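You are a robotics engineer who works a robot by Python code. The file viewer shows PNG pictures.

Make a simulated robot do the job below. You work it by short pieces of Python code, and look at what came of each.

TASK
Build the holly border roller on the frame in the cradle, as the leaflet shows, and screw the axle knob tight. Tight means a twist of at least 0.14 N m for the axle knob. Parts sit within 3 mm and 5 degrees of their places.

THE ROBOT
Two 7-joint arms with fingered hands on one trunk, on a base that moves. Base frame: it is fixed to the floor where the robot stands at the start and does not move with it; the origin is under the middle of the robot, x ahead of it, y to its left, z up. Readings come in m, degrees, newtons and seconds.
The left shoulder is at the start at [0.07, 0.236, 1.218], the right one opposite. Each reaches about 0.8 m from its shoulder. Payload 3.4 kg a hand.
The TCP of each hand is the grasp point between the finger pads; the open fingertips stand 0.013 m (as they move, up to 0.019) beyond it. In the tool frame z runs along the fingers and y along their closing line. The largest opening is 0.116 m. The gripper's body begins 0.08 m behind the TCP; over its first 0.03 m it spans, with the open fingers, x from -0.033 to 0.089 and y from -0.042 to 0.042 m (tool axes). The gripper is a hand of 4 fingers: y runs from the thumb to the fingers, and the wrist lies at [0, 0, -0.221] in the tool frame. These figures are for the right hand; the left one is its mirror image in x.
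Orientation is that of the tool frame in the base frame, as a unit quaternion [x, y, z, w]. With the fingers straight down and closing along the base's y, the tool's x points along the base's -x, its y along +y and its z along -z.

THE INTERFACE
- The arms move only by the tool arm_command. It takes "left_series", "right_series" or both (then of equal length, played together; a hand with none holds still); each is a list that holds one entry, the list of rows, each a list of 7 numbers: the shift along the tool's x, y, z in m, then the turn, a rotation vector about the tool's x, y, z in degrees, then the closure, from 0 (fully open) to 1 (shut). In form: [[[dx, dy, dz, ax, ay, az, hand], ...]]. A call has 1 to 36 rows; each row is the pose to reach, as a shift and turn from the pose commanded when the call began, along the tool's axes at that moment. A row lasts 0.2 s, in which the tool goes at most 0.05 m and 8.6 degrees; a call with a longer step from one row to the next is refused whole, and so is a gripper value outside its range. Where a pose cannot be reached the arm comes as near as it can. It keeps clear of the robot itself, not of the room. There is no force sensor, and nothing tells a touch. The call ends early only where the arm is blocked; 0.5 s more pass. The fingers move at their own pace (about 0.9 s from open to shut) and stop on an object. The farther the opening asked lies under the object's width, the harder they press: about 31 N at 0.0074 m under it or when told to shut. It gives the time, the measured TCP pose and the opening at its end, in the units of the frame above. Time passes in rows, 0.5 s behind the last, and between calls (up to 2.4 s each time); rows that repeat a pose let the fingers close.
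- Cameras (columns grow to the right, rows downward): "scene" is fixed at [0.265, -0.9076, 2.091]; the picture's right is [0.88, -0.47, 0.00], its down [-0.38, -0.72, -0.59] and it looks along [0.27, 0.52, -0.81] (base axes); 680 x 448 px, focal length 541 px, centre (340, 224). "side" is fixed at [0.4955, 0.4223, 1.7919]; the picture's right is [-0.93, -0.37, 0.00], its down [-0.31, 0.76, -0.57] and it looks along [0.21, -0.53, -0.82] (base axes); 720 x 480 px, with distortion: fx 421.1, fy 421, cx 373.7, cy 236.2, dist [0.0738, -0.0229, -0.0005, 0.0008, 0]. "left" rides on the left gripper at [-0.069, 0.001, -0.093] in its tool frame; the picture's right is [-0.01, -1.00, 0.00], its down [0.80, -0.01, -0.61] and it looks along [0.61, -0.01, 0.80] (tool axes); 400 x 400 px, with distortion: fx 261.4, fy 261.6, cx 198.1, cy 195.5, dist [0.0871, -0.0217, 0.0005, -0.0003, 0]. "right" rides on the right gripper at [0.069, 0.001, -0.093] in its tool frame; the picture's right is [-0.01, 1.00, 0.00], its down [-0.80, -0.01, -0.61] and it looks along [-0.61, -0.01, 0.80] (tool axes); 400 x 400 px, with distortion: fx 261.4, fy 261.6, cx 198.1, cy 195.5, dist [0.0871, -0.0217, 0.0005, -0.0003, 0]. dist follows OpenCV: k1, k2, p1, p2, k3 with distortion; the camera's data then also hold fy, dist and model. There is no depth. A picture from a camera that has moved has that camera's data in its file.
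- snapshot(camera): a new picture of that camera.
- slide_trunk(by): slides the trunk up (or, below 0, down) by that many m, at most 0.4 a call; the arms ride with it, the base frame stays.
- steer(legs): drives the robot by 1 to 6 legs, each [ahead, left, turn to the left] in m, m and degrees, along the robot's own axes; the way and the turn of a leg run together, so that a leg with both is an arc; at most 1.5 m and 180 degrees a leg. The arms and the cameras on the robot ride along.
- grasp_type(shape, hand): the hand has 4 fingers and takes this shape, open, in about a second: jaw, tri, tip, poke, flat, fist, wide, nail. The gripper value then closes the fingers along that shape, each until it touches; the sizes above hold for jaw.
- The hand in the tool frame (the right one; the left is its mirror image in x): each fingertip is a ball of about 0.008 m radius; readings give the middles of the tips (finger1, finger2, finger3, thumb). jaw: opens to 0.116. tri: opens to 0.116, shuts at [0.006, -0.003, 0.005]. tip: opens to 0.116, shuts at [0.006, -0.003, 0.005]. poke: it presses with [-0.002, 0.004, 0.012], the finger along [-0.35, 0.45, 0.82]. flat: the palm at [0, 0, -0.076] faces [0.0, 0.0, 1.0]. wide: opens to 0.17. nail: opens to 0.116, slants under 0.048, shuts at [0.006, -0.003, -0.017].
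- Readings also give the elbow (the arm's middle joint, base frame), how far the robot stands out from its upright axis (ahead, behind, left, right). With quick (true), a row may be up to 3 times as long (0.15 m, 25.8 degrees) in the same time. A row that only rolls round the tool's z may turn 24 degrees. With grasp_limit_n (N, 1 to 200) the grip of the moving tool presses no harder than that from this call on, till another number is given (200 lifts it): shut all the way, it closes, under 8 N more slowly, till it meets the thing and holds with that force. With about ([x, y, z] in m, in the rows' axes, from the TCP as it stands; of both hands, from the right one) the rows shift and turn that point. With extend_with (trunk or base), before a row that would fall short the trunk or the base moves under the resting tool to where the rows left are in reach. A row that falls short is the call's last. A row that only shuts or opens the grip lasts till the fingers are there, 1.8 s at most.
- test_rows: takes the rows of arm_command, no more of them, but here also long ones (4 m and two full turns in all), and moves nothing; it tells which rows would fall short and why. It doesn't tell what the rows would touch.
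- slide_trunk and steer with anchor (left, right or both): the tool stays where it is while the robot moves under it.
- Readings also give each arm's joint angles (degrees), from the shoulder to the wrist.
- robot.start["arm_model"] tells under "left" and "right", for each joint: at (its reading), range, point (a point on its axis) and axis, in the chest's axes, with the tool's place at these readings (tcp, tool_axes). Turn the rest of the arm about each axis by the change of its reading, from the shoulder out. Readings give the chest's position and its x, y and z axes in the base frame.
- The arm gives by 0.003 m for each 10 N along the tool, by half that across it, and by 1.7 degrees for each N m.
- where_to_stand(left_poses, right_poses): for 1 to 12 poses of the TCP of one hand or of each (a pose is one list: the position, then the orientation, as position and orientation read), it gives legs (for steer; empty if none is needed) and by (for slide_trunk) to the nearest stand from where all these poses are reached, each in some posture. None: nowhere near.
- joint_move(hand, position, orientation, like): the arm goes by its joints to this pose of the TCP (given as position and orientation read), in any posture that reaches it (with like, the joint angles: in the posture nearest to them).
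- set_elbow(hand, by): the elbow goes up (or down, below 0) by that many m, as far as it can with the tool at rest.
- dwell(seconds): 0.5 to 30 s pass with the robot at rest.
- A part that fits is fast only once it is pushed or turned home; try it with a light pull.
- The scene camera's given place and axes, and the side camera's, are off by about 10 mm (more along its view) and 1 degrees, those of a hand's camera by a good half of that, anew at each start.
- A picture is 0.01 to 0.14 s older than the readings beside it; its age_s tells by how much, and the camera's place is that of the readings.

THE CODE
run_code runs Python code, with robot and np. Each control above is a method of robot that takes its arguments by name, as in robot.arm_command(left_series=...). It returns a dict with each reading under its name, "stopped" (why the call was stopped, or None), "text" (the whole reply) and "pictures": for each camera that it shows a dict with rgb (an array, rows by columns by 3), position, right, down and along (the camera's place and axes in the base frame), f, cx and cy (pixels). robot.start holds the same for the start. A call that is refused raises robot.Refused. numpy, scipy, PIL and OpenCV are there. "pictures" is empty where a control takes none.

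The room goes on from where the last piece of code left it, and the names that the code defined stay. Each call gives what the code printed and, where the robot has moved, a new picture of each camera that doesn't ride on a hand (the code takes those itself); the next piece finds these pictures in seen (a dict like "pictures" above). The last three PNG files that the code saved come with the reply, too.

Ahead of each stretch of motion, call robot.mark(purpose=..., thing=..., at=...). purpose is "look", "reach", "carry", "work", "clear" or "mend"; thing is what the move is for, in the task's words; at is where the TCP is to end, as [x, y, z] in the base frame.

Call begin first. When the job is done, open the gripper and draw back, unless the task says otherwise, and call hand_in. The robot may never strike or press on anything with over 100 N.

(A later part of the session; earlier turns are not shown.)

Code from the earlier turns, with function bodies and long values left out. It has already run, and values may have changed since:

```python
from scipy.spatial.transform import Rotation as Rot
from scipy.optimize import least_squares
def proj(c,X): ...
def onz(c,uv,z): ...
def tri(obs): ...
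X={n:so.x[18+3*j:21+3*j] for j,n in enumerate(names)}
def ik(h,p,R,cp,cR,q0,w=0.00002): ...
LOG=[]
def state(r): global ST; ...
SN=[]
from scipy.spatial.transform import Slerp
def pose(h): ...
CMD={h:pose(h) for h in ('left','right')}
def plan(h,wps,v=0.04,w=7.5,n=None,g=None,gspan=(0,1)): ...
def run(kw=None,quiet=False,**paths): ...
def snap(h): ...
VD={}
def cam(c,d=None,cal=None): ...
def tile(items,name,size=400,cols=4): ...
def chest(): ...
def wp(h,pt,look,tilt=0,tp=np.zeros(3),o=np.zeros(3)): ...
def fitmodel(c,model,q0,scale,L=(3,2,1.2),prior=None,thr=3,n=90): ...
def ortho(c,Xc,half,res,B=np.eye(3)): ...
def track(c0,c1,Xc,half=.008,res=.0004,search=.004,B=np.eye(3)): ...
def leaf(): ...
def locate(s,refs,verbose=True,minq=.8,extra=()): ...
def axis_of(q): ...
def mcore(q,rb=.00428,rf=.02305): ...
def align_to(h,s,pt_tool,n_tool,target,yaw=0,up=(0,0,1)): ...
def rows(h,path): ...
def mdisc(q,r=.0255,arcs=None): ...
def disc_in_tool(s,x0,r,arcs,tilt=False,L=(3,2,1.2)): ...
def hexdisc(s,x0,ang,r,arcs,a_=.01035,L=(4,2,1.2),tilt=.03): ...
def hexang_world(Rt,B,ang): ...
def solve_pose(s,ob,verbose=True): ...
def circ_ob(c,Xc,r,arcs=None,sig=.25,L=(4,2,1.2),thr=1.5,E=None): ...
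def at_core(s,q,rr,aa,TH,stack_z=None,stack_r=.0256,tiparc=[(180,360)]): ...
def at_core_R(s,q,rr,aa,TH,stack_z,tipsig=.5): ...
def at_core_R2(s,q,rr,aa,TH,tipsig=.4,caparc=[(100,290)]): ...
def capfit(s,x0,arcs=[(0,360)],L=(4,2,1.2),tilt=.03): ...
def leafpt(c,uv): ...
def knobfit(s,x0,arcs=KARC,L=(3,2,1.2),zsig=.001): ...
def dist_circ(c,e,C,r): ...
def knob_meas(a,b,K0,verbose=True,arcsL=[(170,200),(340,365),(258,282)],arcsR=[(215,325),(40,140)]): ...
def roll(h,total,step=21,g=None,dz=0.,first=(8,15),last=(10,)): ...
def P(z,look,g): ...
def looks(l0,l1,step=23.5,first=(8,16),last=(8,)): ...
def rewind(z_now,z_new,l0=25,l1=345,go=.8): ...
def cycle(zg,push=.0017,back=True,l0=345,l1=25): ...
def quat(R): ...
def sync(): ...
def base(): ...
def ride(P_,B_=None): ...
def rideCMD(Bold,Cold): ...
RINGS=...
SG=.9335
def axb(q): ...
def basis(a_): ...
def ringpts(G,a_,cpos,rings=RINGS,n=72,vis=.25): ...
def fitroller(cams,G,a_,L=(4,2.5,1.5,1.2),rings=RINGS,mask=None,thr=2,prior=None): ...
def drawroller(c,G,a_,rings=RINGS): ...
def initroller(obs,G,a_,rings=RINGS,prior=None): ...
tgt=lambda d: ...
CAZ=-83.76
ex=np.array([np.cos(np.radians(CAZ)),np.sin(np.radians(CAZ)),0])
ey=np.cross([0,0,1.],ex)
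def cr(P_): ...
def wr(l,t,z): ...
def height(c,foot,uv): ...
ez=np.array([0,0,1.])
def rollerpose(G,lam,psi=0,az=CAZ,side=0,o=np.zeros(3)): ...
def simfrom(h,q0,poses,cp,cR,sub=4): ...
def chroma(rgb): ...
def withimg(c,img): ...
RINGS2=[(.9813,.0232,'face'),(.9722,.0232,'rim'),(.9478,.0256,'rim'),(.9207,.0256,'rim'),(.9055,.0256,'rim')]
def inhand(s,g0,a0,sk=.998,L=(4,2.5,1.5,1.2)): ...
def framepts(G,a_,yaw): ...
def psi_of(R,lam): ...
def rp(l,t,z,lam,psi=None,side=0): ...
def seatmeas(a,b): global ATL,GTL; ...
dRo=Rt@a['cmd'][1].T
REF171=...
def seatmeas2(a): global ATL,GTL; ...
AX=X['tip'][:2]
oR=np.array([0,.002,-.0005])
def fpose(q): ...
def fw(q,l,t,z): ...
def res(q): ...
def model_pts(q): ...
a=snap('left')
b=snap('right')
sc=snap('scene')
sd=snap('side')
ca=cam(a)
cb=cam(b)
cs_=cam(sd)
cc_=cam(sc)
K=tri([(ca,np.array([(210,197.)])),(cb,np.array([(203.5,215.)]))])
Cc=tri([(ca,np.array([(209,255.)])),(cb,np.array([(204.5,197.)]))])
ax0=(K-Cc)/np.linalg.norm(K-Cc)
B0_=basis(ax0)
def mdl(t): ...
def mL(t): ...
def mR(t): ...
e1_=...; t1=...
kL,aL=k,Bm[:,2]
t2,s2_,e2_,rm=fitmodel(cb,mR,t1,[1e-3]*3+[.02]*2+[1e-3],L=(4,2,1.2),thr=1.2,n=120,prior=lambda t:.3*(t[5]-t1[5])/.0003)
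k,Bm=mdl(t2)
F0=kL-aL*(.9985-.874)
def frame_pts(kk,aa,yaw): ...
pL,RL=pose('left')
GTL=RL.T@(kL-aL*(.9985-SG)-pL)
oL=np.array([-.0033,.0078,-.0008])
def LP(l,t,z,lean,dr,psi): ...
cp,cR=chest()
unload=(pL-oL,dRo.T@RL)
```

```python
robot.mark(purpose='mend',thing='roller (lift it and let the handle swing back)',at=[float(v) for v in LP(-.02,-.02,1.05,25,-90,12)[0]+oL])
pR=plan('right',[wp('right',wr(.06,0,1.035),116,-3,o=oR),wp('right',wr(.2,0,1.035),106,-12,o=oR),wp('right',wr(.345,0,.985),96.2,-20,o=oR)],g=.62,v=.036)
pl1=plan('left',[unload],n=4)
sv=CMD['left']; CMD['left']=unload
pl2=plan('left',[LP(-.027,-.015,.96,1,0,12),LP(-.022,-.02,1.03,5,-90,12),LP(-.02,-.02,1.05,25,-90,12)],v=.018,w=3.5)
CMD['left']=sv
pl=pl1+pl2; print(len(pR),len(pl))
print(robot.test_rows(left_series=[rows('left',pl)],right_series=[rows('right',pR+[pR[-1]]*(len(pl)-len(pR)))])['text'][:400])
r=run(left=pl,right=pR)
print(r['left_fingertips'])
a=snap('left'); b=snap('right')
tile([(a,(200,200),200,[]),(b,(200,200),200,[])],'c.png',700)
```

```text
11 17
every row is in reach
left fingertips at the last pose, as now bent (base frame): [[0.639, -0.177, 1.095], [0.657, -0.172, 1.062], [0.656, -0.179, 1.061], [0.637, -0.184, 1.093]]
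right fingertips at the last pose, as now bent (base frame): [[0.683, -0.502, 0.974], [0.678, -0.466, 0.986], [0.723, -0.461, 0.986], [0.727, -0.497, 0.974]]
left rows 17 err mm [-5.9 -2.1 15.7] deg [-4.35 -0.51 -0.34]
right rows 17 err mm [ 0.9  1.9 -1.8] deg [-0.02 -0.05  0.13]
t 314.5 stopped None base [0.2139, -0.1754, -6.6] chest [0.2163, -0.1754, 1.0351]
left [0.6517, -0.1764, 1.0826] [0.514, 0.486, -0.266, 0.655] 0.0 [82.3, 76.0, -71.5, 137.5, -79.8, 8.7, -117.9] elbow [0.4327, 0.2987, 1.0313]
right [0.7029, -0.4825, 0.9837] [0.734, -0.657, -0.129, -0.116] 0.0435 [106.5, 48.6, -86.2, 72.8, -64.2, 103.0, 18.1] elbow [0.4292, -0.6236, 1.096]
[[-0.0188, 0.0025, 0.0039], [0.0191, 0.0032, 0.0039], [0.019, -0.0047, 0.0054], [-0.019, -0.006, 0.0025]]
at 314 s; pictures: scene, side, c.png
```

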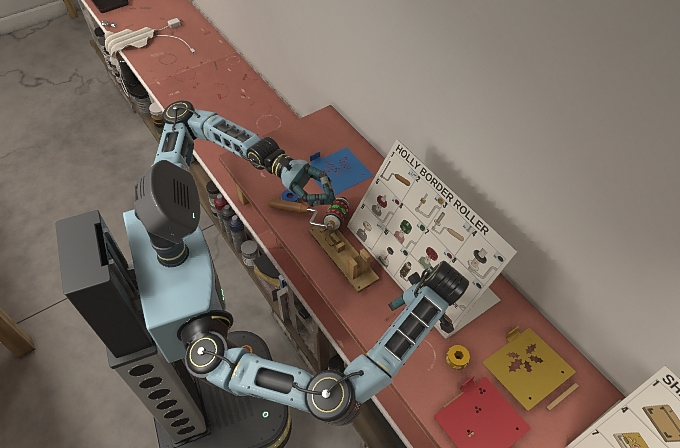

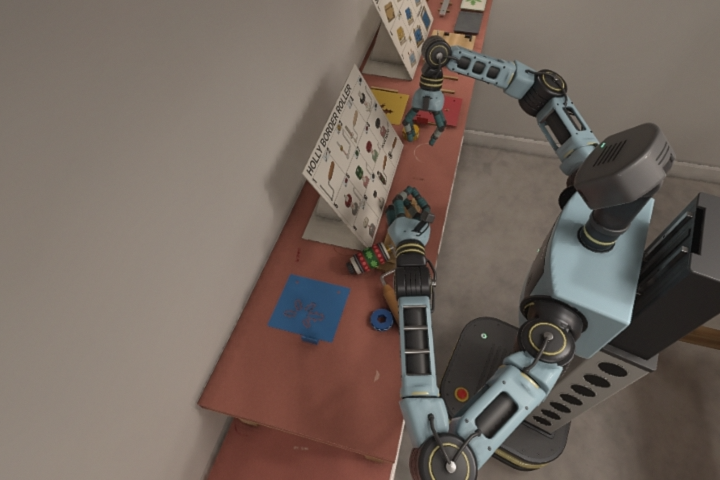

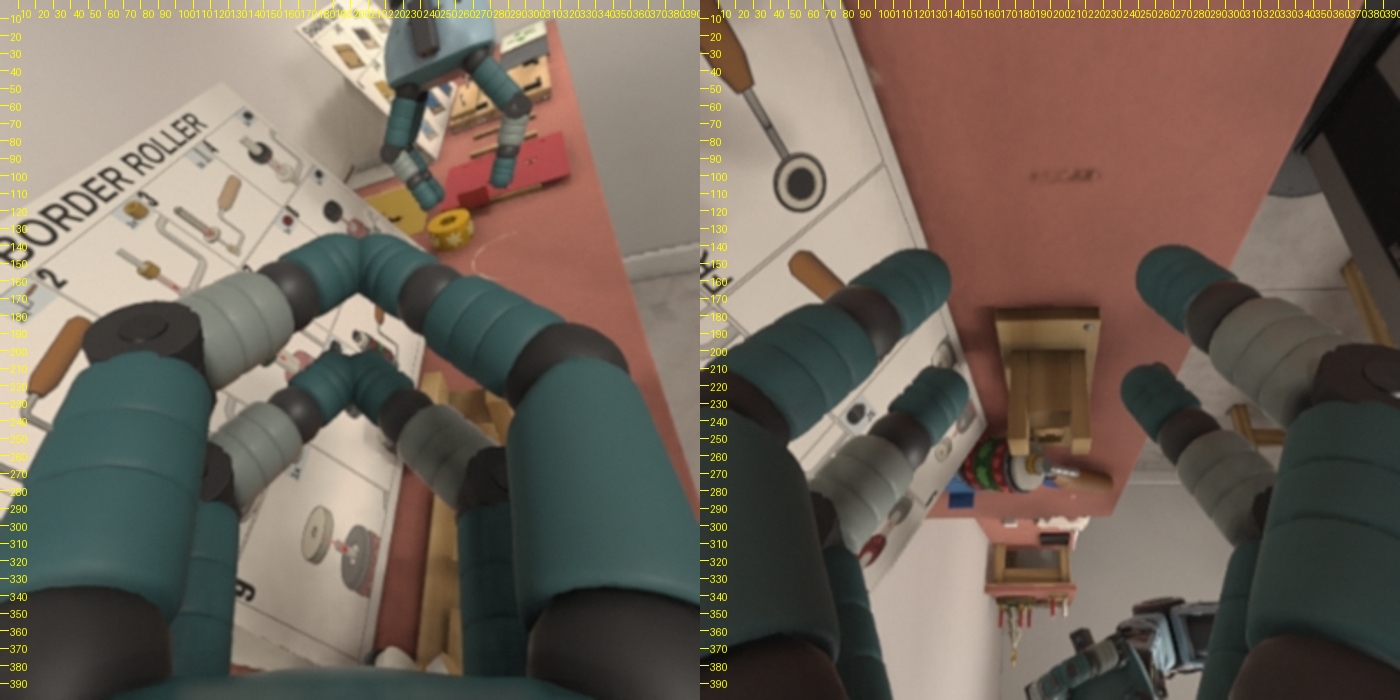

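```python
a=snap('left'); b=snap('right'); sc=snap('scene'); sd=snap('side')
cs_=cam(sd); cc_=cam(sc)
tile([(sd,(385,285),55,proj(cs_,X['blue'])),(sc,(310,210),55,proj(cc_,X['blue'])),(b,(195,265),55,[]),(a,(220,350),60,[])],'c.png',800,cols=2)
```

```text
at 314 s; pictures: c.png
```

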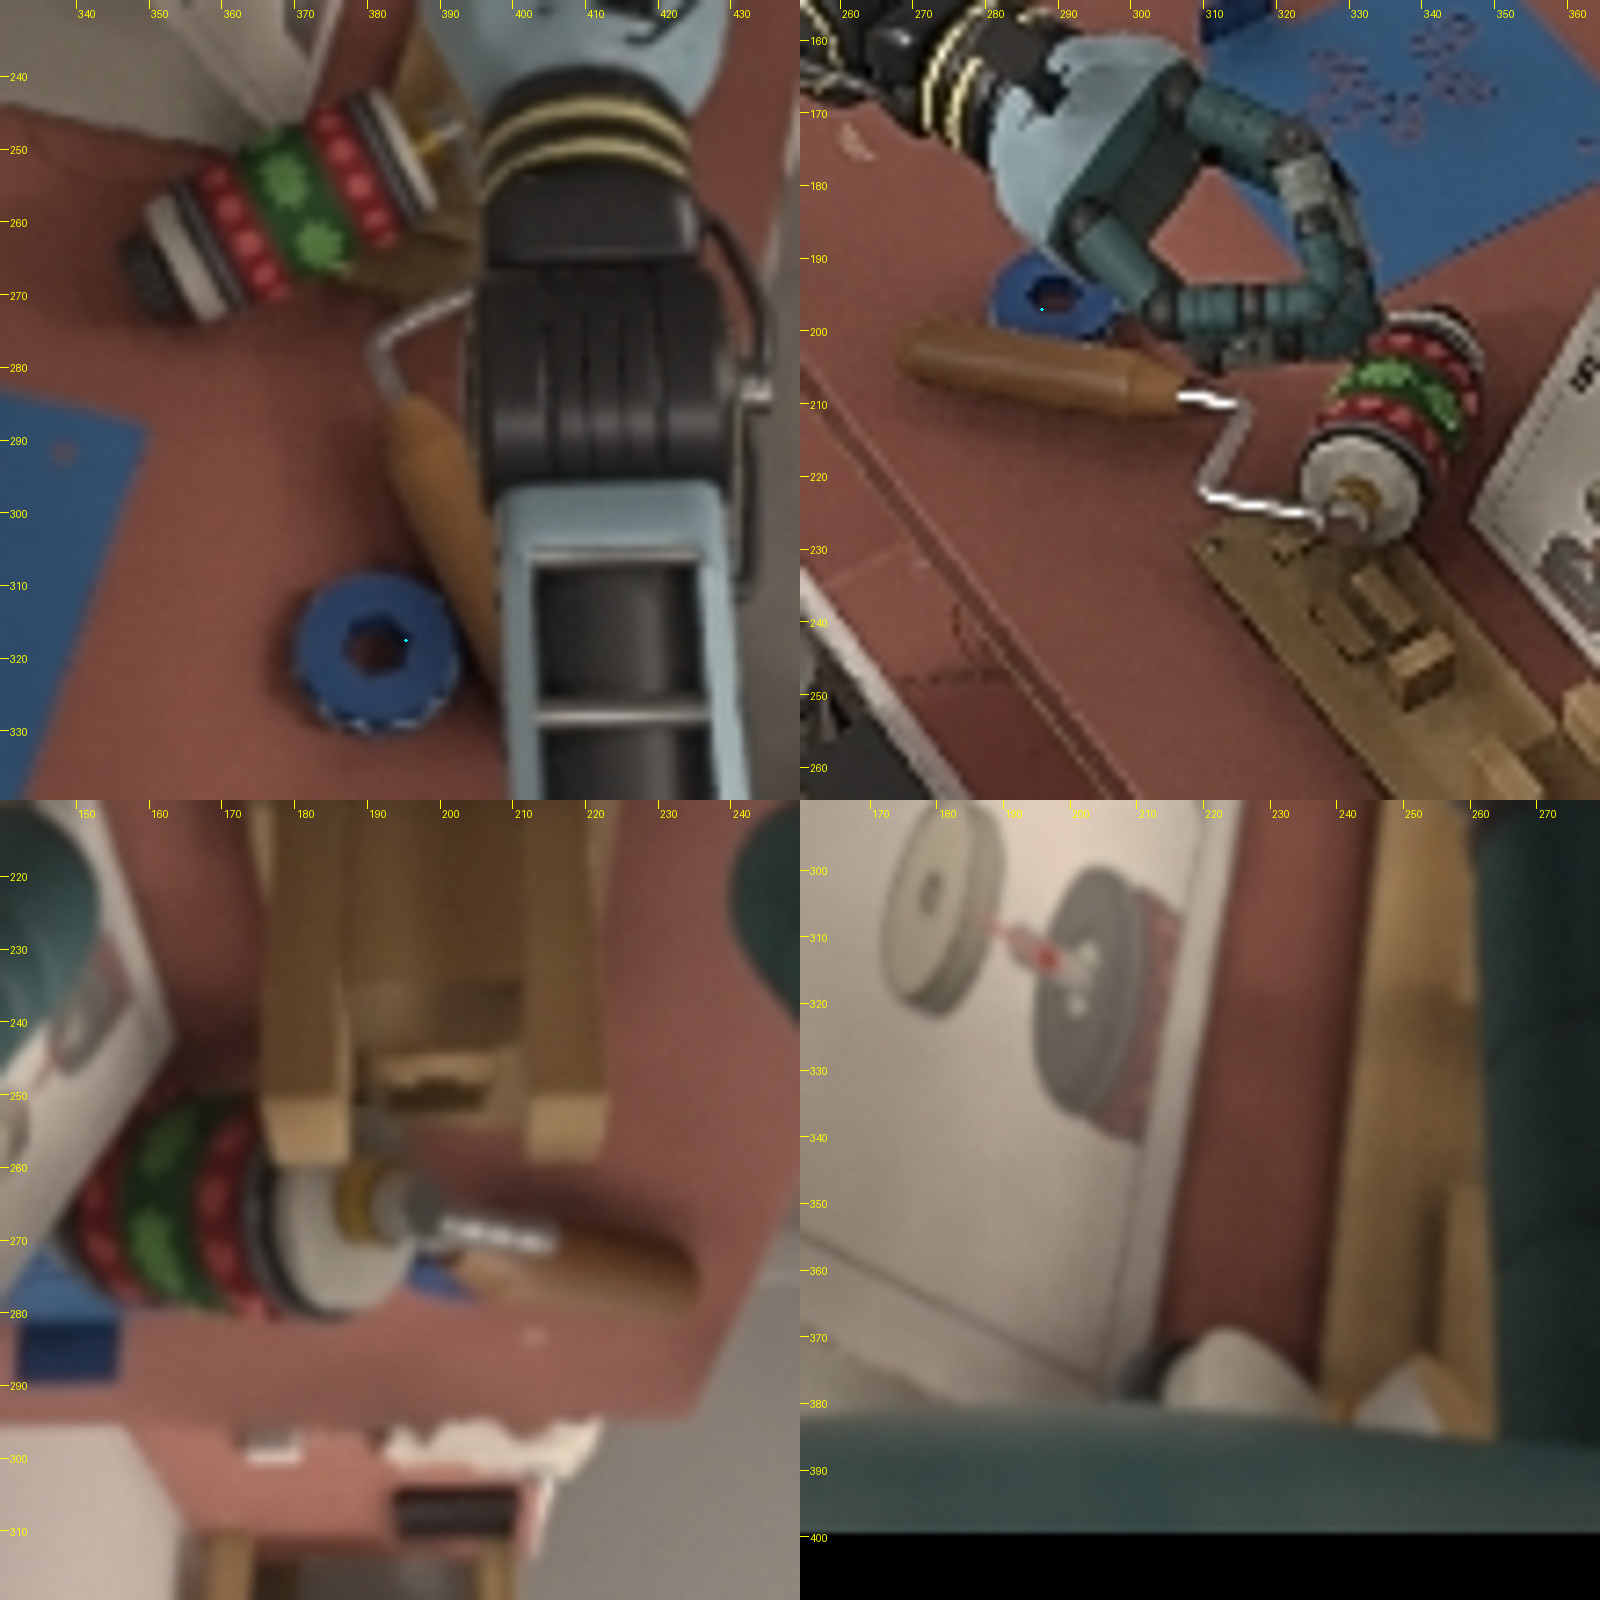

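```python
print(RINGS,RINGS2)
sync(); print(CMD)
locate(b,REF171); cb=cam(b)
KT=tri([(cs_,np.array([(349.5,268.)])),(cc_,np.array([(346,199.)]))]); 
FT=tri([(cs_,np.array([(393,247.)])),(cc_,np.array([(328.5,225.5)])),(cb,np.array([(198,266.5)]))])
FL=tri([(cs_,np.array([(385.5,250.)])),(cc_,np.array([(331.5,221.5)])),(cb,np.array([(186.5,265.5)]))])
HF=tri([(cs_,np.array([(384.5,284.)])),(cc_,np.array([(306.5,209)]))])
CN_=tri([(cs_,np.array([(381,277.)])),(cc_,np.array([(316,210)]))])
print('knob',cr(KT),'foot',cr(FT),'flange',cr(FL),'hfront',cr(HF),'corner',cr(CN_))
print('handle end',cr(onz(cc_,np.array([(268,202.)]),.872)), 'blue',cr(onz(cs_,np.array([(381,318.3)]),.873)),cr(onz(cc_,np.array([(289.5,195)]),.873)))
```

```text
[(0.981, 0.0232, 'face'), (0.9722, 0.0232, 'rim'), (0.9623, 0.0256, 'rim'), (0.948, 0.0256, 'rim'), (0.9191, 0.0256, 'rim'), (0.9058, 0.0256, 'rim')] [(0.9813, 0.0232, 'face'), (0.9722, 0.0232, 'rim'), (0.9478, 0.0256, 'rim'), (0.9207, 0.0256, 'rim'), (0.9055, 0.0256, 'rim')]
{'left': (array([ 0.6517, -0.1764,  1.0826]), array([[ 0.3862,  0.8479,  0.3631],
       [ 0.1511,  0.3302, -0.9317],
       [-0.91  ,  0.4147, -0.0006]])), 'right': (array([ 0.7029, -0.4825,  0.9837]), array([[ 0.1039, -0.9939, -0.0369],
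       [-0.9341, -0.1102,  0.3396],
       [-0.3416, -0.0008, -0.9398]]))}
locate 6 of 6 [-0.4   0.29  0.23] [-0.01  0.01 -0.02] res [[-0.14, -0.16], [0.18, 0.01], [0.0, 0.09], [0.05, -0.02], [-0.01, 0.13], [-0.09, -0.09]]
knob [[-61.2 104.7 880.7]] foot [[  7.7   3.  909.3]] flange [[ -2.5  21.  903.7]] hfront [[-90.1  -2.6 887.2]] corner [[-72.1  14.  887.2]]
handle end [[-185.5  -78.5  872. ]] blue [[-172.6  -12.1  873. ]] [[-172.1  -13.3  873. ]]
at 314 s; pictures: none, as the robot has not moved
```

```python
a_0=(KT-FT)/np.linalg.norm(KT-FT); G_0=KT-a_0*(.9985-SG)
hh0=HF-G_0; hh0-=a_0*(hh0@a_0); hh0/=np.linalg.norm(hh0); R00=np.c_[hh0,np.cross(a_0,hh0),a_0]
def FW(q,l,t,s): return G_0+q[:3]+Rot.from_rotvec(q[3:6]).as_matrix()@R00@np.array([l,t,s-SG])
OBS=[(cs_,(0,0,.9985),(349.5,268),1.5),(cs_,(0,0,.934),(370,257.5),1),(cs_,(0,0,.874),(393.5,246.5),1.5),(cs_,(.055,0,.933),(381,277),1),(cs_,(.082,0,.933),(384.5,284.5),1),
 (cc_,(0,0,.896),(331.7,221),.7),(cc_,(.055,0,.933),(316.5,210),1),(cc_,(.055,0,.874),(309.5,222.5),1),(cc_,(.082,0,.933),(306.5,209),1),(cc_,(.205,0,.933),(268.5,202),1.5),
 (cb,(0,0,.896),(186.3,267),1),(cb,(0,0,.874),(199,266.5),1.5),(cb,(.055,0,.874),(215.5,270),1.5),(cb,(.2,0,.933),(231,275),2)]
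so=least_squares(lambda q:np.concatenate([(proj(c,FW(q,*m))[0]-u)/s_ for c,m,u,s_ in OBS]),np.zeros(6),x_scale=[1e-3]*3+[.02]*3,loss='soft_l1'); qL=so.x
print(so.fun.round(1).reshape(-1,2).tolist())
Gd=FW(qL,0,0,SG); ad=(FW(qL,0,0,SG+1)-Gd); hd=FW(qL,1,0,SG)-Gd
C3=np.c_[ex,ey,ez]
print('drum',cr(Gd),'a',C3.T@ad,'h',C3.T@hd,'knob',cr(FW(qL,0,0,.9985)),'handle end',cr(FW(qL,.2,0,.933)))
def frame_model(Fn):
    o=[Fn(l,0,.874) for l in np.linspace(0,.055,12)]+[Fn(.055,0,z) for z in np.linspace(.874,.933,12)]+[Fn(l,0,.933) for l in np.linspace(.055,.205,30)]
    for z,r_ in ((.9985,.0152),(.9813,.0232),(.9478,.0256),(.9207,.0256),(.896,.024)): o+=[Fn(r_*np.cos(t),r_*np.sin(t),z) for t in np.linspace(0,6.28,40)]
    return np.array(o)
MP=frame_model(lambda *m:FW(qL,*m)); MP=np.vstack([MP,X['lf1'],X['lt1']*.1+X['lf1']*.9,X['lt1']*.2+X['lf1']*.8])
tile([(sd,(375,265),40,proj(cs_,MP)),(sc,(325,212),40,proj(cc_,MP)),(b,(185,262),45,proj(cb,MP))],'c.png',700,cols=3)
```

```text
[[-0.8, 0.3], [1.1, -0.2], [-0.8, 0.4], [-0.6, -1.4], [0.4, 0.5], [-0.9, -0.2], [0.3, 0.0], [0.2, 0.1], [1.4, -0.4], [-0.1, 0.3], [0.8, -0.5], [-1.4, 0.3], [0.3, 0.1], [0.2, 0.1]]
drum [[-27.5  50.4 895.6]] a [-0.5889  0.7758 -0.2263] h [-0.7718 -0.623  -0.1271] knob [[-65.8 100.8 880.9]] handle end [[-181.6  -74.6  870.3]]
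at 314 s; pictures: none, as the robot has not moved
```

```python
tile([(sd,(375,265),40,proj(cs_,MP)),(sc,(325,212),40,proj(cc_,MP)),(b,(185,262),45,proj(cb,MP))],'d.png',600,cols=3)
import os; print(os.path.abspath('d.png'),os.path.exists('d.png'))
def finger_balls(half):
    # sphere model of the hand in the tool frame; half = half distance of the tip centres
    o=[]
    for sx in (-1,1):
        for sy in (-1,1):
            tip=np.array([sx*.019,sy*half,.005]); kn_=np.array([sx*.019,sy*(.036+.42*(half-.004)),-.034]); b_=np.array([sx*.019,sy*.03,-.078])
            for f in np.linspace(0,1,7): o.append(np.r_[tip+(kn_-tip)*f,.008+.003*f]); o.append(np.r_[kn_+(b_-kn_)*f,.012])
            o.append(np.r_[tip+[0,0,.005],.004])
    for z in (-.1,-.12,-.15): o+=[np.r_[0,.01,z,.033],np.r_[0,-.01,z,.033]]
    o+=[np.r_[0,0,-.221,.055],np.r_[-.075,0,-.1,.02]]
    return np.array(o)
def leaf_dist(Pw):
    c_=cr(Pw)/1e3; u=np.array([0,.5,.866]); o0=np.array([.004,.063,.859]); d=c_-o0
    s_=np.clip(d@u,0,.31); l_=np.clip(d[:,0],0,.43); near=np.outer(s_,u)+np.c_[l_,0*l_,0*l_]
    d1=np.linalg.norm(d-near,axis=1)
    return d1
def gripR(a_,roll_,pitch,sgn):
    # hand from above; tool -x (left camera side) toward sgn*a_
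    x=-sgn*a_; z=-ez-x*(-ez@x); z/=np.linalg.norm(z); R=np.c_[x,np.cross(z,x),z]
    return Rot.from_rotvec(a_*np.radians(roll_)).as_matrix()@R@Rot.from_euler('y',pitch,degrees=True).as_matrix()
for s0_ in (.9335,.945):
 for roll_ in (-20,-10,0,10,20):
  for pitch in (0,-10):
    R=gripR(ad,roll_,pitch,1); p=Gd+ad*(s0_-SG)-R@[0,0,.0045]; Hb=finger_balls(.040); W=p+Hb[:,:3]@R.T
    Wf=frame_model(lambda *m:FW(qL,*m))[:54]
    print(s0_,roll_,pitch,'z in cradle',(C3.T@R[:,2]).round(2),'ATL',(R.T@ad).round(2),'leaflet',round((leaf_dist(W)-Hb[:,3]).min()*1e3,1),'low',round((W[:,2]-Hb[:,3]).min(),4),'wire',round((np.linalg.norm(W[:,None]-Wf[None],axis=2)-Hb[:,3:4]-.003).min()*1e3,1))
```

```text
/workdir/runs/start0/d.png True
0.9335 -20 0 z in cradle [ 0.4   0.04 -0.92] ATL [-1.  0. -0.] leaflet 6.5 low 0.869 wire -1.7
0.9335 -20 -10 z in cradle [ 0.29  0.17 -0.94] ATL [-0.98  0.    0.17] leaflet 7.7 low 0.8719 wire -3.6
0.9335 -10 0 z in cradle [ 0.27 -0.07 -0.96] ATL [-1. -0. -0.] leaflet 3.9 low 0.8753 wire 2.3
0.9335 -10 -10 z in cradle [ 0.17  0.06 -0.98] ATL [-0.98 -0.    0.17] leaflet 3.6 low 0.8784 wire 1.1
0.9335 0 0 z in cradle [ 0.14 -0.18 -0.97] ATL [-1.  0. -0.] leaflet -4.7 low 0.882 wire 5.2
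0.9335 0 -10 z in cradle [ 0.03 -0.04 -1.  ] ATL [-0.98  0.    0.17] leaflet -4.4 low 0.8851 wire 4.1
0.9335 10 0 z in cradle [-0.   -0.28 -0.96] ATL [-1.  0. -0.] leaflet -7.4 low 0.8753 wire 9.4
0.9335 10 -10 z in cradle [-0.11 -0.14 -0.98] ATL [-0.98  0.    0.17] leaflet -11.8 low 0.8784 wire 6.9
0.9335 20 0 z in cradle [-0.14 -0.38 -0.92] ATL [-1.  0. -0.] leaflet -9.1 low 0.869 wire 14.9
0.9335 20 -10 z in cradle [-0.24 -0.24 -0.94] ATL [-0.98  0.    0.17] leaflet -10.4 low 0.8719 wire 11.9
0.945 -20 0 z in cradle [ 0.4   0.04 -0.92] ATL [-1.  0. -0.] leaflet 11.8 low 0.8664 wire -1.9
0.945 -20 -10 z in cradle [ 0.29  0.17 -0.94] ATL [-0.98  0.    0.17] leaflet 9.8 low 0.8693 wire -3.6
0.945 -10 0 z in cradle [ 0.27 -0.07 -0.96] ATL [-1. -0. -0.] leaflet 8.6 low 0.8727 wire 2.2
0.945 -10 -10 z in cradle [ 0.17  0.06 -0.98] ATL [-0.98 -0.    0.17] leaflet 6.4 low 0.8758 wire 1.2
0.945 0 0 z in cradle [ 0.14 -0.18 -0.97] ATL [-1.  0. -0.] leaflet 4.6 low 0.8794 wire 5.1
0.945 0 -10 z in cradle [ 0.03 -0.04 -1.  ] ATL [-0.98  0.    0.17] leaflet -1.5 low 0.8825 wire 4.0
0.945 10 0 z in cradle [-0.   -0.28 -0.96] ATL [-1.  0. -0.] leaflet 2.9 low 0.8727 wire 9.4
0.945 10 -10 z in cradle [-0.11 -0.14 -0.98] ATL [-0.98  0.    0.17] leaflet -4.7 low 0.8758 wire 6.9
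0.945 20 0 z in cradle [-0.14 -0.38 -0.92] ATL [-1.  0. -0.] leaflet -4.7 low 0.8664 wire 14.8
0.945 20 -10 z in cradle [-0.24 -0.24 -0.94] ATL [-0.98  0.    0.17] leaflet -9.0 low 0.8693 wire 11.9
at 314 s; pictures: d.png
```

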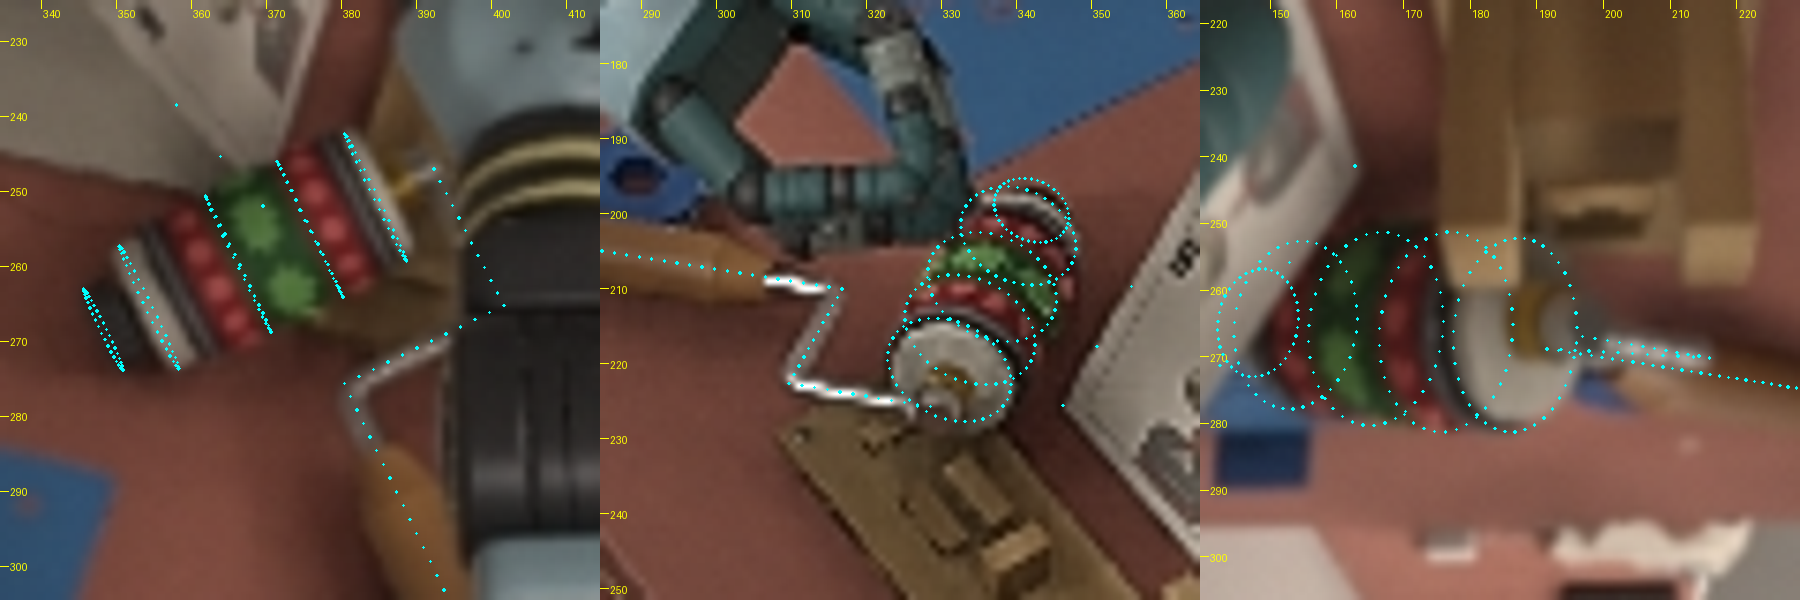

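```python
for s0_ in (.940,.945,.95):
 for roll_ in (-10,-5,0):
  for pitch in (8,):
    R=gripR(ad,roll_,pitch,1); p=Gd+ad*(s0_-SG)-R@[0,0,.0045]; Hb=finger_balls(.040); W=p+Hb[:,:3]@R.T
    print(s0_,roll_,pitch,'z in cradle',(C3.T@R[:,2]).round(2),'ATL',(R.T@ad).round(2),'leaflet',round((leaf_dist(W)-Hb[:,3]).min()*1e3,1),'low',round((W[:,2]-Hb[:,3]).min(),4),'wire',round((np.linalg.norm(W[:,None]-Wf[None],axis=2)-Hb[:,3:4]-.003).min()*1e3,1))
S0=.945; RP=gripR(ad,-5,8,1); pP=Gd+ad*(S0-SG)-RP@[0,0,.0045]
GTL=RP.T@(Gd-pP); ATL=RP.T@ad; oL=np.zeros(3); dRo=np.eye(3); print(GTL,ATL)
cp,cR=chest(); q0=np.array(ST['left_joint angles'])
for dz in (0,.08,.16):
  for psi in (8,-10):
    seq=[(pP-RP[:,2]*.08,RP),(pP,RP),LP(-.06,.02,.98,98,127,0),LP(-.15,-.05,1.10,90,115,0),LP(-.1,-.03,1.12,70,60,0),LP(-.03,0,1.09,40,10,psi),LP(0,0,1.03,20,0,psi),LP(0,0,.934,0,0,psi)]
    def LPa(l,t,z,lean,dr,psi=0):
        p_,R_=rollerpose(wr(l,t,z),lean,psi,az=CAZ+dr); return p_,R_
    seq=seq[:2]+[LPa(-.06,.02,.98,98,127),LPa(-.15,-.05,1.10,90,115),LPa(-.1,-.03,1.12,70,60),LPa(-.03,0,1.09,40,10,psi),LPa(0,0,1.03,20,0,psi),LPa(0,0,.934,0,0,psi),LPa(-.08,0,.96,10,0,psi),wp('left',wr(-.04,0,1.04),276,40),wp('left',np.r_[AX,.998],276,0)]
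    print('dz',dz,'psi',psi,'check',np.degrees(Rot.from_matrix(seq[1][1].T@seq[2][1]).magnitude()).round(1))
    for q_,e_,pts in simfrom('left',q0,seq,cp+[0,0,dz],cR,sub=6): print('   ',q_.round(0),round(e_,4),'elbow',pts[3].round(3),'wrist',pts[5].round(3))
```

```text
0.94 -10 8 z in cradle [ 0.35 -0.18 -0.92] ATL [-0.99 -0.   -0.14] leaflet 8.7 low 0.8716 wire 3.0
0.94 -5 8 z in cradle [ 0.29 -0.23 -0.93] ATL [-0.99 -0.   -0.14] leaflet 6.2 low 0.8748 wire 4.7
0.94 0 8 z in cradle [ 0.22 -0.29 -0.93] ATL [-0.99  0.   -0.14] leaflet 4.9 low 0.8782 wire 6.3
0.945 -10 8 z in cradle [ 0.35 -0.18 -0.92] ATL [-0.99 -0.   -0.14] leaflet 9.7 low 0.8704 wire 3.0
0.945 -5 8 z in cradle [ 0.29 -0.23 -0.93] ATL [-0.99 -0.   -0.14] leaflet 8.2 low 0.8737 wire 4.7
0.945 0 8 z in cradle [ 0.22 -0.29 -0.93] ATL [-0.99  0.   -0.14] leaflet 5.5 low 0.8771 wire 6.3
0.95 -10 8 z in cradle [ 0.35 -0.18 -0.92] ATL [-0.99 -0.   -0.14] leaflet 5.7 low 0.8693 wire 3.0
0.95 -5 8 z in cradle [ 0.29 -0.23 -0.93] ATL [-0.99 -0.   -0.14] leaflet 4.3 low 0.8726 wire 4.7
0.95 0 8 z in cradle [ 0.22 -0.29 -0.93] ATL [-0.99  0.   -0.14] leaflet 1.6 low 0.8759 wire 6.4
[0.0114 0.     0.0061] [-0.9903 -0.     -0.1392]
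dz 0 psi 8 check 7.2
    [ 89.  35. -61.  74. -76. 111.   6.] 0.0 elbow [0.562 0.161 1.045] wrist [ 0.781 -0.004  1.177]
    [ 81.  38. -66.  84. -78. 101.   9.] 0.0 elbow [0.555 0.173 1.013] wrist [ 0.765 -0.029  1.103]
    [ 92.  39. -64.  87. -72. 114.  16.] 0.0 elbow [0.553 0.177 1.056] wrist [ 0.732 -0.027  1.196]
    [ 143.   50. -105.   94.  -45.  114.   -2.] 0.0 elbow [0.454 0.23  1.187] wrist [0.635 0.026 1.324]
    [ 148.   44. -104.   97.  -53.  102.  -53.] 0.0 elbow [0.449 0.207 1.214] wrist [ 0.591 -0.029  1.345]
    [ 144.   59. -107.  113.  -53.   64.  -98.] 0.0 elbow [0.436 0.26  1.163] wrist [0.592 0.018 1.265]
    [ 133.   71. -115.  124.  -45.   38. -122.] 0.0 elbow [0.429 0.29  1.104] wrist [0.612 0.05  1.146]
    [  59.   79.  -69.  128.  -22.   22. -171.] 0.0001 elbow [0.41  0.306 1.004] wrist [0.609 0.077 0.977]
    [  64.   94.  -64.  128.  -28.   38. -158.] 0.0 elbow [0.354 0.323 1.043] wrist [0.602 0.146 1.041]
    [ 142.   -3. -132.   72.  -46.  114.   57.] 0.0 elbow [ 0.485 -0.004  1.239] wrist [ 0.675 -0.241  1.21 ]
    [ 147.   18. -130.   92.  -36.   80.   61.] 0.0 elbow [0.476 0.098 1.249] wrist [ 0.665 -0.139  1.219]
dz 0 psi -10 check 7.2
    [ 89.  35. -61.  74. -76. 111.   6.] 0.0 elbow [0.562 0.161 1.045] wrist [ 0.781 -0.004  1.177]
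    [ 81.  38. -66.  84. -78. 101.   9.] 0.0 elbow [0.555 0.173 1.013] wrist [ 0.765 -0.029  1.103]
    [ 92.  39. -64.  87. -72. 114.  16.] 0.0 elbow [0.553 0.177 1.056] wrist [ 0.732 -0.027  1.196]
    [ 143.   50. -105.   94.  -45.  114.   -2.] 0.0 elbow [0.454 0.23  1.187] wrist [0.635 0.026 1.324]
    [ 148.   44. -104.   97.  -53.  102.  -53.] 0.0 elbow [0.449 0.207 1.214] wrist [ 0.591 -0.029  1.345]
    [ 136.   55. -105.   99.  -36.   73. -117.] 0.0 elbow [0.463 0.244 1.158] wrist [0.659 0.037 1.264]
    [ 123.   63. -109.  107.  -22.   55. -146.] 0.0 elbow [0.465 0.267 1.108] wrist [0.682 0.056 1.146]
    [  56.   68.  -61.  111.  -24.   49. -171.] 0.0 elbow [0.448 0.282 0.976] wrist [0.679 0.084 0.977]
    [  60.   80.  -56.  111.  -27.   62. -161.] 0.0 elbow [0.41  0.307 1.012] wrist [0.672 0.153 1.04 ]
    [ 107.   19.  -74.  123.  -53.  114. -171.] 0.3214 elbow [0.568 0.086 1.123] wrist [ 0.467 -0.196  1.181]
    [ 169.   -8. -146.  103. -163.  -58. -141.] 0.157 elbow [ 0.377 -0.011  1.294] wrist [ 0.592 -0.198  1.185]
dz 0.08 psi 8 check 7.2
    [ 81.  39. -65.  80. -79. 102.   3.] 0.0 elbow [0.553 0.178 1.09 ] wrist [ 0.781 -0.004  1.177]
    [ 74.  40. -70.  86. -82.  92.   5.] 0.0 elbow [0.547 0.18  1.063] wrist [ 0.765 -0.029  1.103]
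    [ 81.  42. -64.  94. -79. 107.  14.] 0.0 elbow [0.545 0.191 1.093] wrist [ 0.732 -0.027  1.196]
    [114.  59. -80. 108. -58. 114.   7.] 0.0 elbow [0.483 0.253 1.187] wrist [0.635 0.026 1.324]
    [119.  52. -79. 112. -68. 105. -42.] 0.0 elbow [0.496 0.229 1.212] wrist [ 0.591 -0.029  1.345]
    [112.  66. -83. 124. -72.  64. -91.] 0.0 elbow [0.46  0.276 1.169] wrist [0.592 0.018 1.265]
    [  98.   75.  -92.  128.  -61.   34. -121.] 0.0 elbow [0.435 0.297 1.128] wrist [0.612 0.05  1.146]
    [  17.   68.  -36.  122.  -39.   27. -171.] 0.0 elbow [0.393 0.29  1.007] wrist [0.609 0.077 0.977]
    [ -19.   79.    9.  126.  -40.   38. -162.] 0.0 elbow [0.351 0.319 1.063] wrist [0.602 0.146 1.041]
    [ 126.    5. -119.   80.  -61.  114.   72.] 0.0 elbow [0.538 0.025 1.266] wrist [ 0.675 -0.241  1.21 ]
    [ 130.   26. -119.  100.  -56.   78.   73.] 0.0 elbow [0.525 0.127 1.269] wrist [ 0.665 -0.139  1.219]
dz 0.08 psi -10 check 7.2
    [ 81.  39. -65.  80. -79. 102.   3.] 0.0 elbow [0.553 0.178 1.09 ] wrist [ 0.781 -0.004  1.177]
    [ 74.  40. -70.  86. -82.  92.   5.] 0.0 elbow [0.547 0.18  1.063] wrist [ 0.765 -0.029  1.103]
    [ 81.  42. -64.  94. -79. 107.  14.] 0.0 elbow [0.545 0.191 1.093] wrist [ 0.732 -0.027  1.196]
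    [114.  59. -80. 108. -58. 114.   7.] 0.0 elbow [0.483 0.253 1.187] wrist [0.635 0.026 1.324]
    [119.  52. -79. 112. -68. 105. -42.] 0.0 elbow [0.496 0.229 1.212] wrist [ 0.591 -0.029  1.345]
    [ 106.   62.  -82.  110.  -53.   71. -112.] 0.0 elbow [0.481 0.262 1.162] wrist [0.659 0.037 1.264]
    [  92.   66.  -87.  111.  -37.   53. -146.] 0.0 elbow [0.471 0.275 1.122] wrist [0.682 0.056 1.146]
    [  27.   56.  -37.  105.  -42.   55. -171.] 0.0 elbow [0.429 0.258 0.977] wrist [0.679 0.084 0.977]
    [  25.   71.  -29.  109.  -39.   63. -165.] 0.0 elbow [0.403 0.297 1.034] wrist [0.672 0.153 1.04 ]
    [ 111.   10.  -93.  135.  -72.  114. -171.] 0.3029 elbow [0.567 0.043 1.211] wrist [ 0.402 -0.205  1.148]
    [ 169.  -13. -146.  135. -139.    2. -171.] 0.1508 elbow [ 0.374 -0.033  1.369] wrist [ 0.512 -0.133  1.117]
dz 0.16 psi 8 check 7.2
    [ 73.  41. -68.  81. -83.  94.  -0.] 0.0 elbow [0.544 0.184 1.14 ] wrist [ 0.781 -0.004  1.177]
    [ 68.  39. -74.  83. -86.  84.   0.] 0.0 elbow [0.541 0.177 1.115] wrist [ 0.765 -0.029  1.103]
    [ 73.  45. -68.  96. -85.  98.  10.] 0.0 elbow [0.535 0.2   1.144] wrist [ 0.732 -0.027  1.196]
    [ 83.  61. -57. 117. -72. 114.   9.] 0.0 elbow [0.49  0.26  1.191] wrist [0.635 0.026 1.324]
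    [ 89.  53. -59. 123. -84. 109. -38.] 0.0 elbow [0.517 0.232 1.206] wrist [ 0.591 -0.029  1.345]
    [ 79.  68. -63. 131. -88.  63. -90.] 0.0 elbow [0.461 0.281 1.184] wrist [0.592 0.018 1.265]
    [  64.   74.  -72.  128.  -72.   30. -126.] 0.0 elbow [0.432 0.295 1.159] wrist [0.612 0.05  1.146]
    [  -1.   47.  -21.  112.  -60.   40. -171.] 0.0 elbow [0.353 0.241 1.   ] wrist [0.609 0.077 0.977]
    [ -13.   62.   -3.  119.  -57.   45. -164.] 0.0 elbow [0.334 0.291 1.061] wrist [0.602 0.146 1.041]
    [ 110.    8. -112.   84.  -74.  114.   80.] 0.0 elbow [0.571 0.036 1.28 ] wrist [ 0.675 -0.241  1.21 ]
    [ 113.   30. -112.  103.  -72.   76.   80.] 0.0 elbow [0.555 0.138 1.284] wrist [ 0.665 -0.139  1.219]
dz 0.16 psi -10 check 7.2
    [ 73.  41. -68.  81. -83.  94.  -0.] 0.0 elbow [0.544 0.184 1.14 ] wrist [ 0.781 -0.004  1.177]
    [ 68.  39. -74.  83. -86.  84.   0.] 0.0 elbow [0.541 0.177 1.115] wrist [ 0.765 -0.029  1.103]
    [ 73.  45. -68.  96. -85.  98.  10.] 0.0 elbow [0.535 0.2   1.144] wrist [ 0.732 -0.027  1.196]
    [ 83.  61. -57. 117. -72. 114.   9.] 0.0 elbow [0.49  0.26  1.191] wrist [0.635 0.026 1.324]
    [ 89.  53. -59. 123. -84. 109. -38.] 0.0 elbow [0.517 0.232 1.206] wrist [ 0.591 -0.029  1.345]
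    [  76.   63.  -61.  116.  -67.   70. -112.] 0.0 elbow [0.481 0.266 1.172] wrist [0.659 0.037 1.264]
    [  61.   64.  -65.  111.  -50.   53. -148.] 0.0 elbow [0.466 0.271 1.137] wrist [0.682 0.056 1.146]
    [  10.   32.  -15.   96.  -67.   73. -171.] 0.0 elbow [0.391 0.184 0.968] wrist [0.679 0.084 0.977]
    [   6.   43.   -5.  103.  -67.   80. -162.] 0.0 elbow [0.38  0.229 0.997] wrist [0.672 0.153 1.04 ]
    [ 106.    4. -107.  138.  -86.  114. -171.] 0.2876 elbow [0.573 0.015 1.264] wrist [ 0.384 -0.194  1.148]
    [ 169.  -22. -146.  126. -163.  -19. -143.] 0.1096 elbow [ 0.366 -0.073  1.434] wrist [ 0.531 -0.169  1.196]
at 314 s; pictures: none, as the robot has not moved
```

```python
def LPa(l,t,z,lean,dr,psi=0):
    p_,R_=rollerpose(wr(l,t,z),lean,psi,az=CAZ+dr); return p_-oL,dRo.T@R_
S0=.942; RP=gripR(ad,-5,13,1); pP=Gd+ad*(S0-SG)-RP@[0,0,.0045]
Hb=finger_balls(.040); W=pP+Hb[:,:3]@RP.T
print('leaflet',round((leaf_dist(W)-Hb[:,3]).min()*1e3,1),'low',round((W[:,2]-Hb[:,3]).min(),4),'wire',round((np.linalg.norm(W[:,None]-Wf[None],axis=2)-Hb[:,3:4]-.003).min()*1e3,1))
GTL=RP.T@(Gd-pP); ATL=RP.T@ad; print(GTL,ATL)
azd=np.degrees(np.arctan2(ad@ey,ad@ex)); lamd=np.degrees(np.arccos(ad[2]))
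R0_=LPa(0,0,0,lamd,azd,0)[1]; psid=np.degrees(Rot.from_matrix(RP@R0_.T).as_rotvec()@ad); print(azd,lamd,psid)
def chk(path,half,h='left',every=2,hang=False):
    q=np.array(ST[h+'_joint angles']) if Q0 is None else Q0; cp,cR=chest(); Hb=finger_balls(half)
    for i,(p,R,g) in enumerate(path):
        q,e=ik(h,p,R,cp,cR,q)
        if i%every==0 or i==len(path)-1:
            W=p+Hb[:,:3]@R.T; s=f'{i} {q.round(0)} {e:.4f} tcp {cr(p)[0]} leaf {(leaf_dist(W)-Hb[:,3]).min()*1e3:.0f} low {(W[:,2]-Hb[:,3]).min():.3f}'
            if hang:
                G=p+R@GTL; a_=R@ATL; d=-ez+a_*a_[2]; d/=max(np.linalg.norm(d),1e-6); E_=G+.2*d; s+=f' drum {cr(G)[0]} end {cr(E_)[0]} {(leaf_dist(E_)[0]-.013)*1e3:.0f}'
            print(s)
    return q
Q0=None
pre=(pP-RP[:,2]*.05,RP)
Rm_=Slerp([0,1],Rot.from_matrix([CMD['left'][1],RP]))
pth=plan('left',[(wr(-.03,.01,1.04),Rm_(.5).as_matrix()),(pP-RP[:,2]*.085,Rm_(.93).as_matrix()),pre],g=.43,gspan=(.1,.8),v=.035,w=7.5)
Q1=chk(pth,.04)
print(robot.test_rows(left_series=[rows('left',pth)])['text'][:300])
sv=CMD['left']; CMD['left']=(pP,RP); Q0=ik('left',pP,RP,*chest(),Q1)[0]
E0=FW(qL,.2,0,.933); up_=ez-ad*ad[2]; up_/=np.linalg.norm(up_); hz=np.cross(ad,up_); hz*=np.sign(hz@(Gd-E0))
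def piv(deg,dpsi):
    G=E0+.2*(hz*np.cos(np.radians(deg))+up_*np.sin(np.radians(deg))); R=Rot.from_rotvec(ad*np.radians(dpsi)).as_matrix()@RP; return G-R@GTL,R
sg=np.sign(np.cross(ad,RP[:,2])@hz)
print('start angle',np.degrees(np.arcsin((Gd-E0)@up_/.2)),sg)
wl=[piv(18,0),piv(40,sg*10),piv(65,sg*25)]
wl2=[LPa(-.17,-.04,1.105,95,110,psid+sg*32),LPa(-.13,-.035,1.115,78,60,sg*15),LPa(-.08,-.015,1.11,55,18,6),LPa(-.03,0,1.085,32,0,12)]
pc=plan('left',wl+wl2,v=.022,w=6); print(len(pc)); chk(pc,.031,hang=True)
CMD['left']=sv; Q0=None
```

```text
leaflet 8.8 low 0.8731 wire 5.2
[0.0083 0.     0.0064] [-0.9744 -0.     -0.225 ]
127.2021494781854 103.08217807044156 -5.000000000000002
0 [  83.   76.  -71.  138.  -92.   11. -102.] 0.0000 tcp [  31.8  -16.3 1081.5] leaf 133 low 1.032
2 [  85.   78.  -68.  142. -108.   22.  -70.] 0.0000 tcp [  18.1  -13.6 1075.9] leaf 126 low 1.041
4 [  88.   77.  -66.  143. -106.   34.  -56.] 0.0000 tcp [   5.3   -9.5 1069.1] leaf 121 low 1.041
6 [  91.   75.  -63.  141. -101.   47.  -46.] 0.0000 tcp [  -6.6   -4.3 1061.1] leaf 120 low 1.028
8 [ 93.  70. -62. 137. -95.  59. -37.] 0.0000 tcp [ -17.6    1.7 1052.1] leaf 115 low 1.015
10 [ 94.  65. -61. 131. -90.  70. -28.] 0.0000 tcp [ -27.6    8.3 1042.5] leaf 111 low 1.003
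12 [ 95.  60. -61. 124. -86.  79. -22.] 0.0000 tcp [ -37.1   18.6 1032.6] leaf 109 low 0.994
14 [ 94.  55. -62. 113. -82.  88. -17.] 0.0000 tcp [ -46.5   37.5 1022.2] leaf 91 low 0.987
16 [ 94.  49. -63. 101. -79.  95. -13.] 0.0000 tcp [ -54.6   59.  1009.8] leaf 60 low 0.979
18 [ 93.  44. -64.  88. -77. 101.  -8.] 0.0000 tcp [-60.3  76.6 994. ] leaf 38 low 0.965
20 [ 91.  39. -65.  77. -74. 106.  -3.] 0.0000 tcp [-62.3  83.6 973.3] leaf 32 low 0.946
22 [ 87.  37. -66.  75. -71. 106.   4.] 0.0000 tcp [-50.7  73.2 942.5] leaf 22 low 0.918
every row is in reach
left fingertips at the last pose, as now bent (base frame): [[0.741, -0.066, 0.929], [0.716, -0.089, 0.945], [0.722, -0.095, 0.945], [0.748, -0.073, 0.93]]
start angle 7.4967996209381615 -1.0
35
0 [ 84.  39. -68.  81. -72. 101.   6.] 0.0000 tcp [-36.9  58.6 908.5] leaf 14 low 0.885 drum [-30.4  50.7 906.4] end [ -3.   14.6 711.6] 142
2 [ 86.  41. -64.  82. -70. 104.   7.] 0.0000 tcp [-52.6  59.  949.3] leaf 34 low 0.924 drum [-46.   51.2 947.2] end [-18.6  15.1 752.4] 106
4 [ 87.  47. -60.  87. -67. 103.   8.] 0.0000 tcp [-75.8  51.7 987. ] leaf 69 low 0.959 drum [-68.9  44.1 985. ] end [-41.5   8.1 790.2] 86
6 [ 87.  57. -56.  94. -63. 100.   7.] 0.0000 tcp [-105.7   40.3 1015.8] leaf 109 low 0.985 drum [ -98.4   33.1 1014. ] end [-71.   -2.9 819.2] 94
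8 [ 86.  68. -52. 101. -57.  96.   4.] 0.0000 tcp [-139.5   22.3 1040.1] leaf 154 low 1.006 drum [-131.8   15.4 1038.5] end [-104.4  -20.7  843.7] 125
10 [ 88.  73. -48. 103. -51.  98.  -2.] 0.0000 tcp [-161.5   -4.8 1073.9] leaf 197 low 1.039 drum [-154.4  -12.2 1072. ] end [-136.2  -43.   875.2] 164
12 [ 91.  73. -45. 103. -47. 103.  -8.] 0.0000 tcp [-175.5  -31.  1106. ] leaf 235 low 1.071 drum [-169.5  -39.2 1103.5] end [-162.1  -57.9  904.5] 197
14 [ 94.  67. -45.  98. -49. 110. -15.] 0.0000 tcp [-173.1  -31.5 1112.2] leaf 237 low 1.079 drum [-168.7  -40.4 1108.7] end [-168.3  -42.4  908.7] 195
16 [102.  62. -53.  95. -49. 114. -24.] 0.0000 tcp [-164.1  -30.9 1116.4] leaf 234 low 1.086 drum [-161.7  -40.1 1112. ] end [-161.9  -26.1  912.4] 183
18 [116.  58. -71.  92. -47. 114. -36.] 0.0000 tcp [-151.2  -29.8 1119.2] leaf 228 low 1.092 drum [-150.9  -38.9 1114. ] end [-146.3  -12.2  915.8] 164
20 [126.  53. -83.  89. -46. 114. -48.] 0.0000 tcp [-137.1  -28.4 1120.8] leaf 209 low 1.096 drum [-138.8  -37.  1115. ] end [-125.7   -2.7  918.4] 143
22 [130.  49. -88.  89. -48. 114. -58.] 0.0000 tcp [-124.2  -26.7 1121.1] leaf 201 low 1.100 drum [-127.7  -34.3 1114.7] end [-102.8    5.6  920.4] 121
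24 [132.  50. -88.  93. -51. 110. -66.] 0.0000 tcp [-111.7  -24.  1120.9] leaf 203 low 1.099 drum [-116.   -30.1 1113.5] end [-68.3  23.1 926.6] 86
26 [133.  50. -88.  97. -54. 104. -75.] 0.0000 tcp [ -98.1  -20.4 1120.4] leaf 191 low 1.099 drum [-103.   -24.5 1112.1] end [-29.5  31.  934.6] 61
28 [134.  51. -88. 101. -57.  99. -83.] 0.0000 tcp [ -83.1  -16.1 1119.6] leaf 180 low 1.099 drum [ -88.2  -18.3 1110.7] end [ 10.3  27.1 942.7] 60
30 [133.  55. -88. 106. -58.  90. -90.] 0.0000 tcp [ -65.9  -11.4 1116.9] leaf 170 low 1.093 drum [ -70.3  -12.1 1107.5] end [ 54.4  21.  954.7] 71
32 [131.  60. -90. 111. -57.  76. -97.] 0.0000 tcp [ -45.5   -5.7 1106.1] leaf 156 low 1.080 drum [ -48.2   -5.4 1096. ] end [104.8  14.4 968.7] 84
34 [ 128.   64.  -92.  115.  -56.   66. -104.] 0.0000 tcp [ -28.6   -0.9 1095.3] leaf 140 low 1.067 drum [ -30.    0. 1085.] end [139.6  -0.  979. ] 102
at 314 s; pictures: scene, side
```

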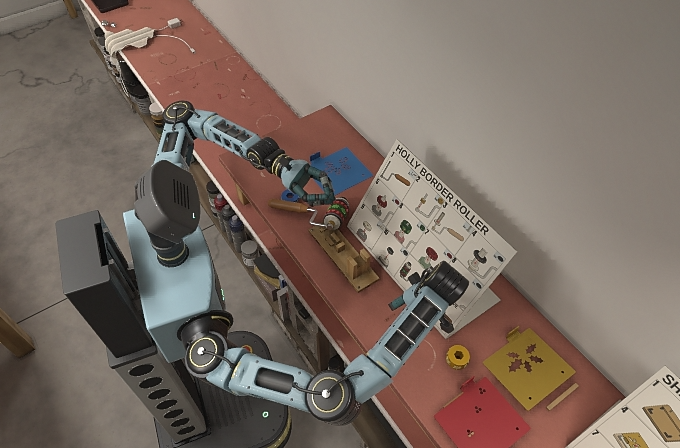

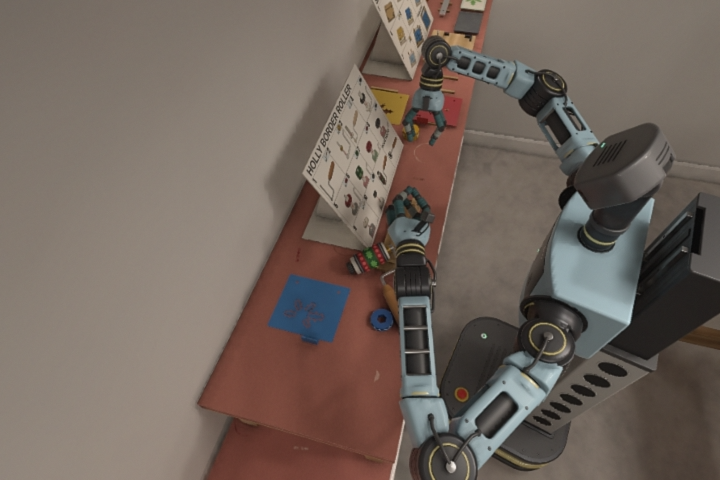

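```python
robot.mark(purpose='mend',thing='roller (pick it up by the drum)',at=[float(v) for v in pP])
pth=plan('left',[(wr(-.035,.03,1.03),Rm_(.62).as_matrix()),(pP-RP[:,2]*.075,Rm_(.95).as_matrix()),pre],g=.44,gspan=(.1,.7),v=.035,w=8)
r=run(left=pth,kw=dict(grasp_limit_n=22))
a=snap('left'); b=snap('right')
VD[a['id']]=np.zeros(6); ca=cam(a); locate(b,REF171); cb=cam(b)
tile([(a,(200,200),200,proj(ca,MP)),(b,(185,275),70,proj(cb,MP))],'c.png',900)
```

```text
left rows 22 err mm [ 1.4  3.5 -2.6] deg [ 0.33 -0.4   0.19]
t 320.0 stopped None base [0.2139, -0.1754, -6.6] chest [0.2168, -0.1751, 1.0351]
left [0.7332, -0.0776, 0.9399] [-0.362, 0.905, -0.123, -0.189] 0.0648 [97.2, 40.7, -81.8, 76.5, -61.6, 98.9, 1.8] elbow [0.548, 0.1802, 1.0666]
locate 6 of 6 [-0.42  0.24  0.24] [-0.    0.01 -0.01] res [[-0.17, -0.18], [0.1, 0.11], [-0.0, 0.08], [0.02, -0.06], [0.06, 0.19], [-0.02, -0.13]]
at 320 s; pictures: scene, side, c.png
```

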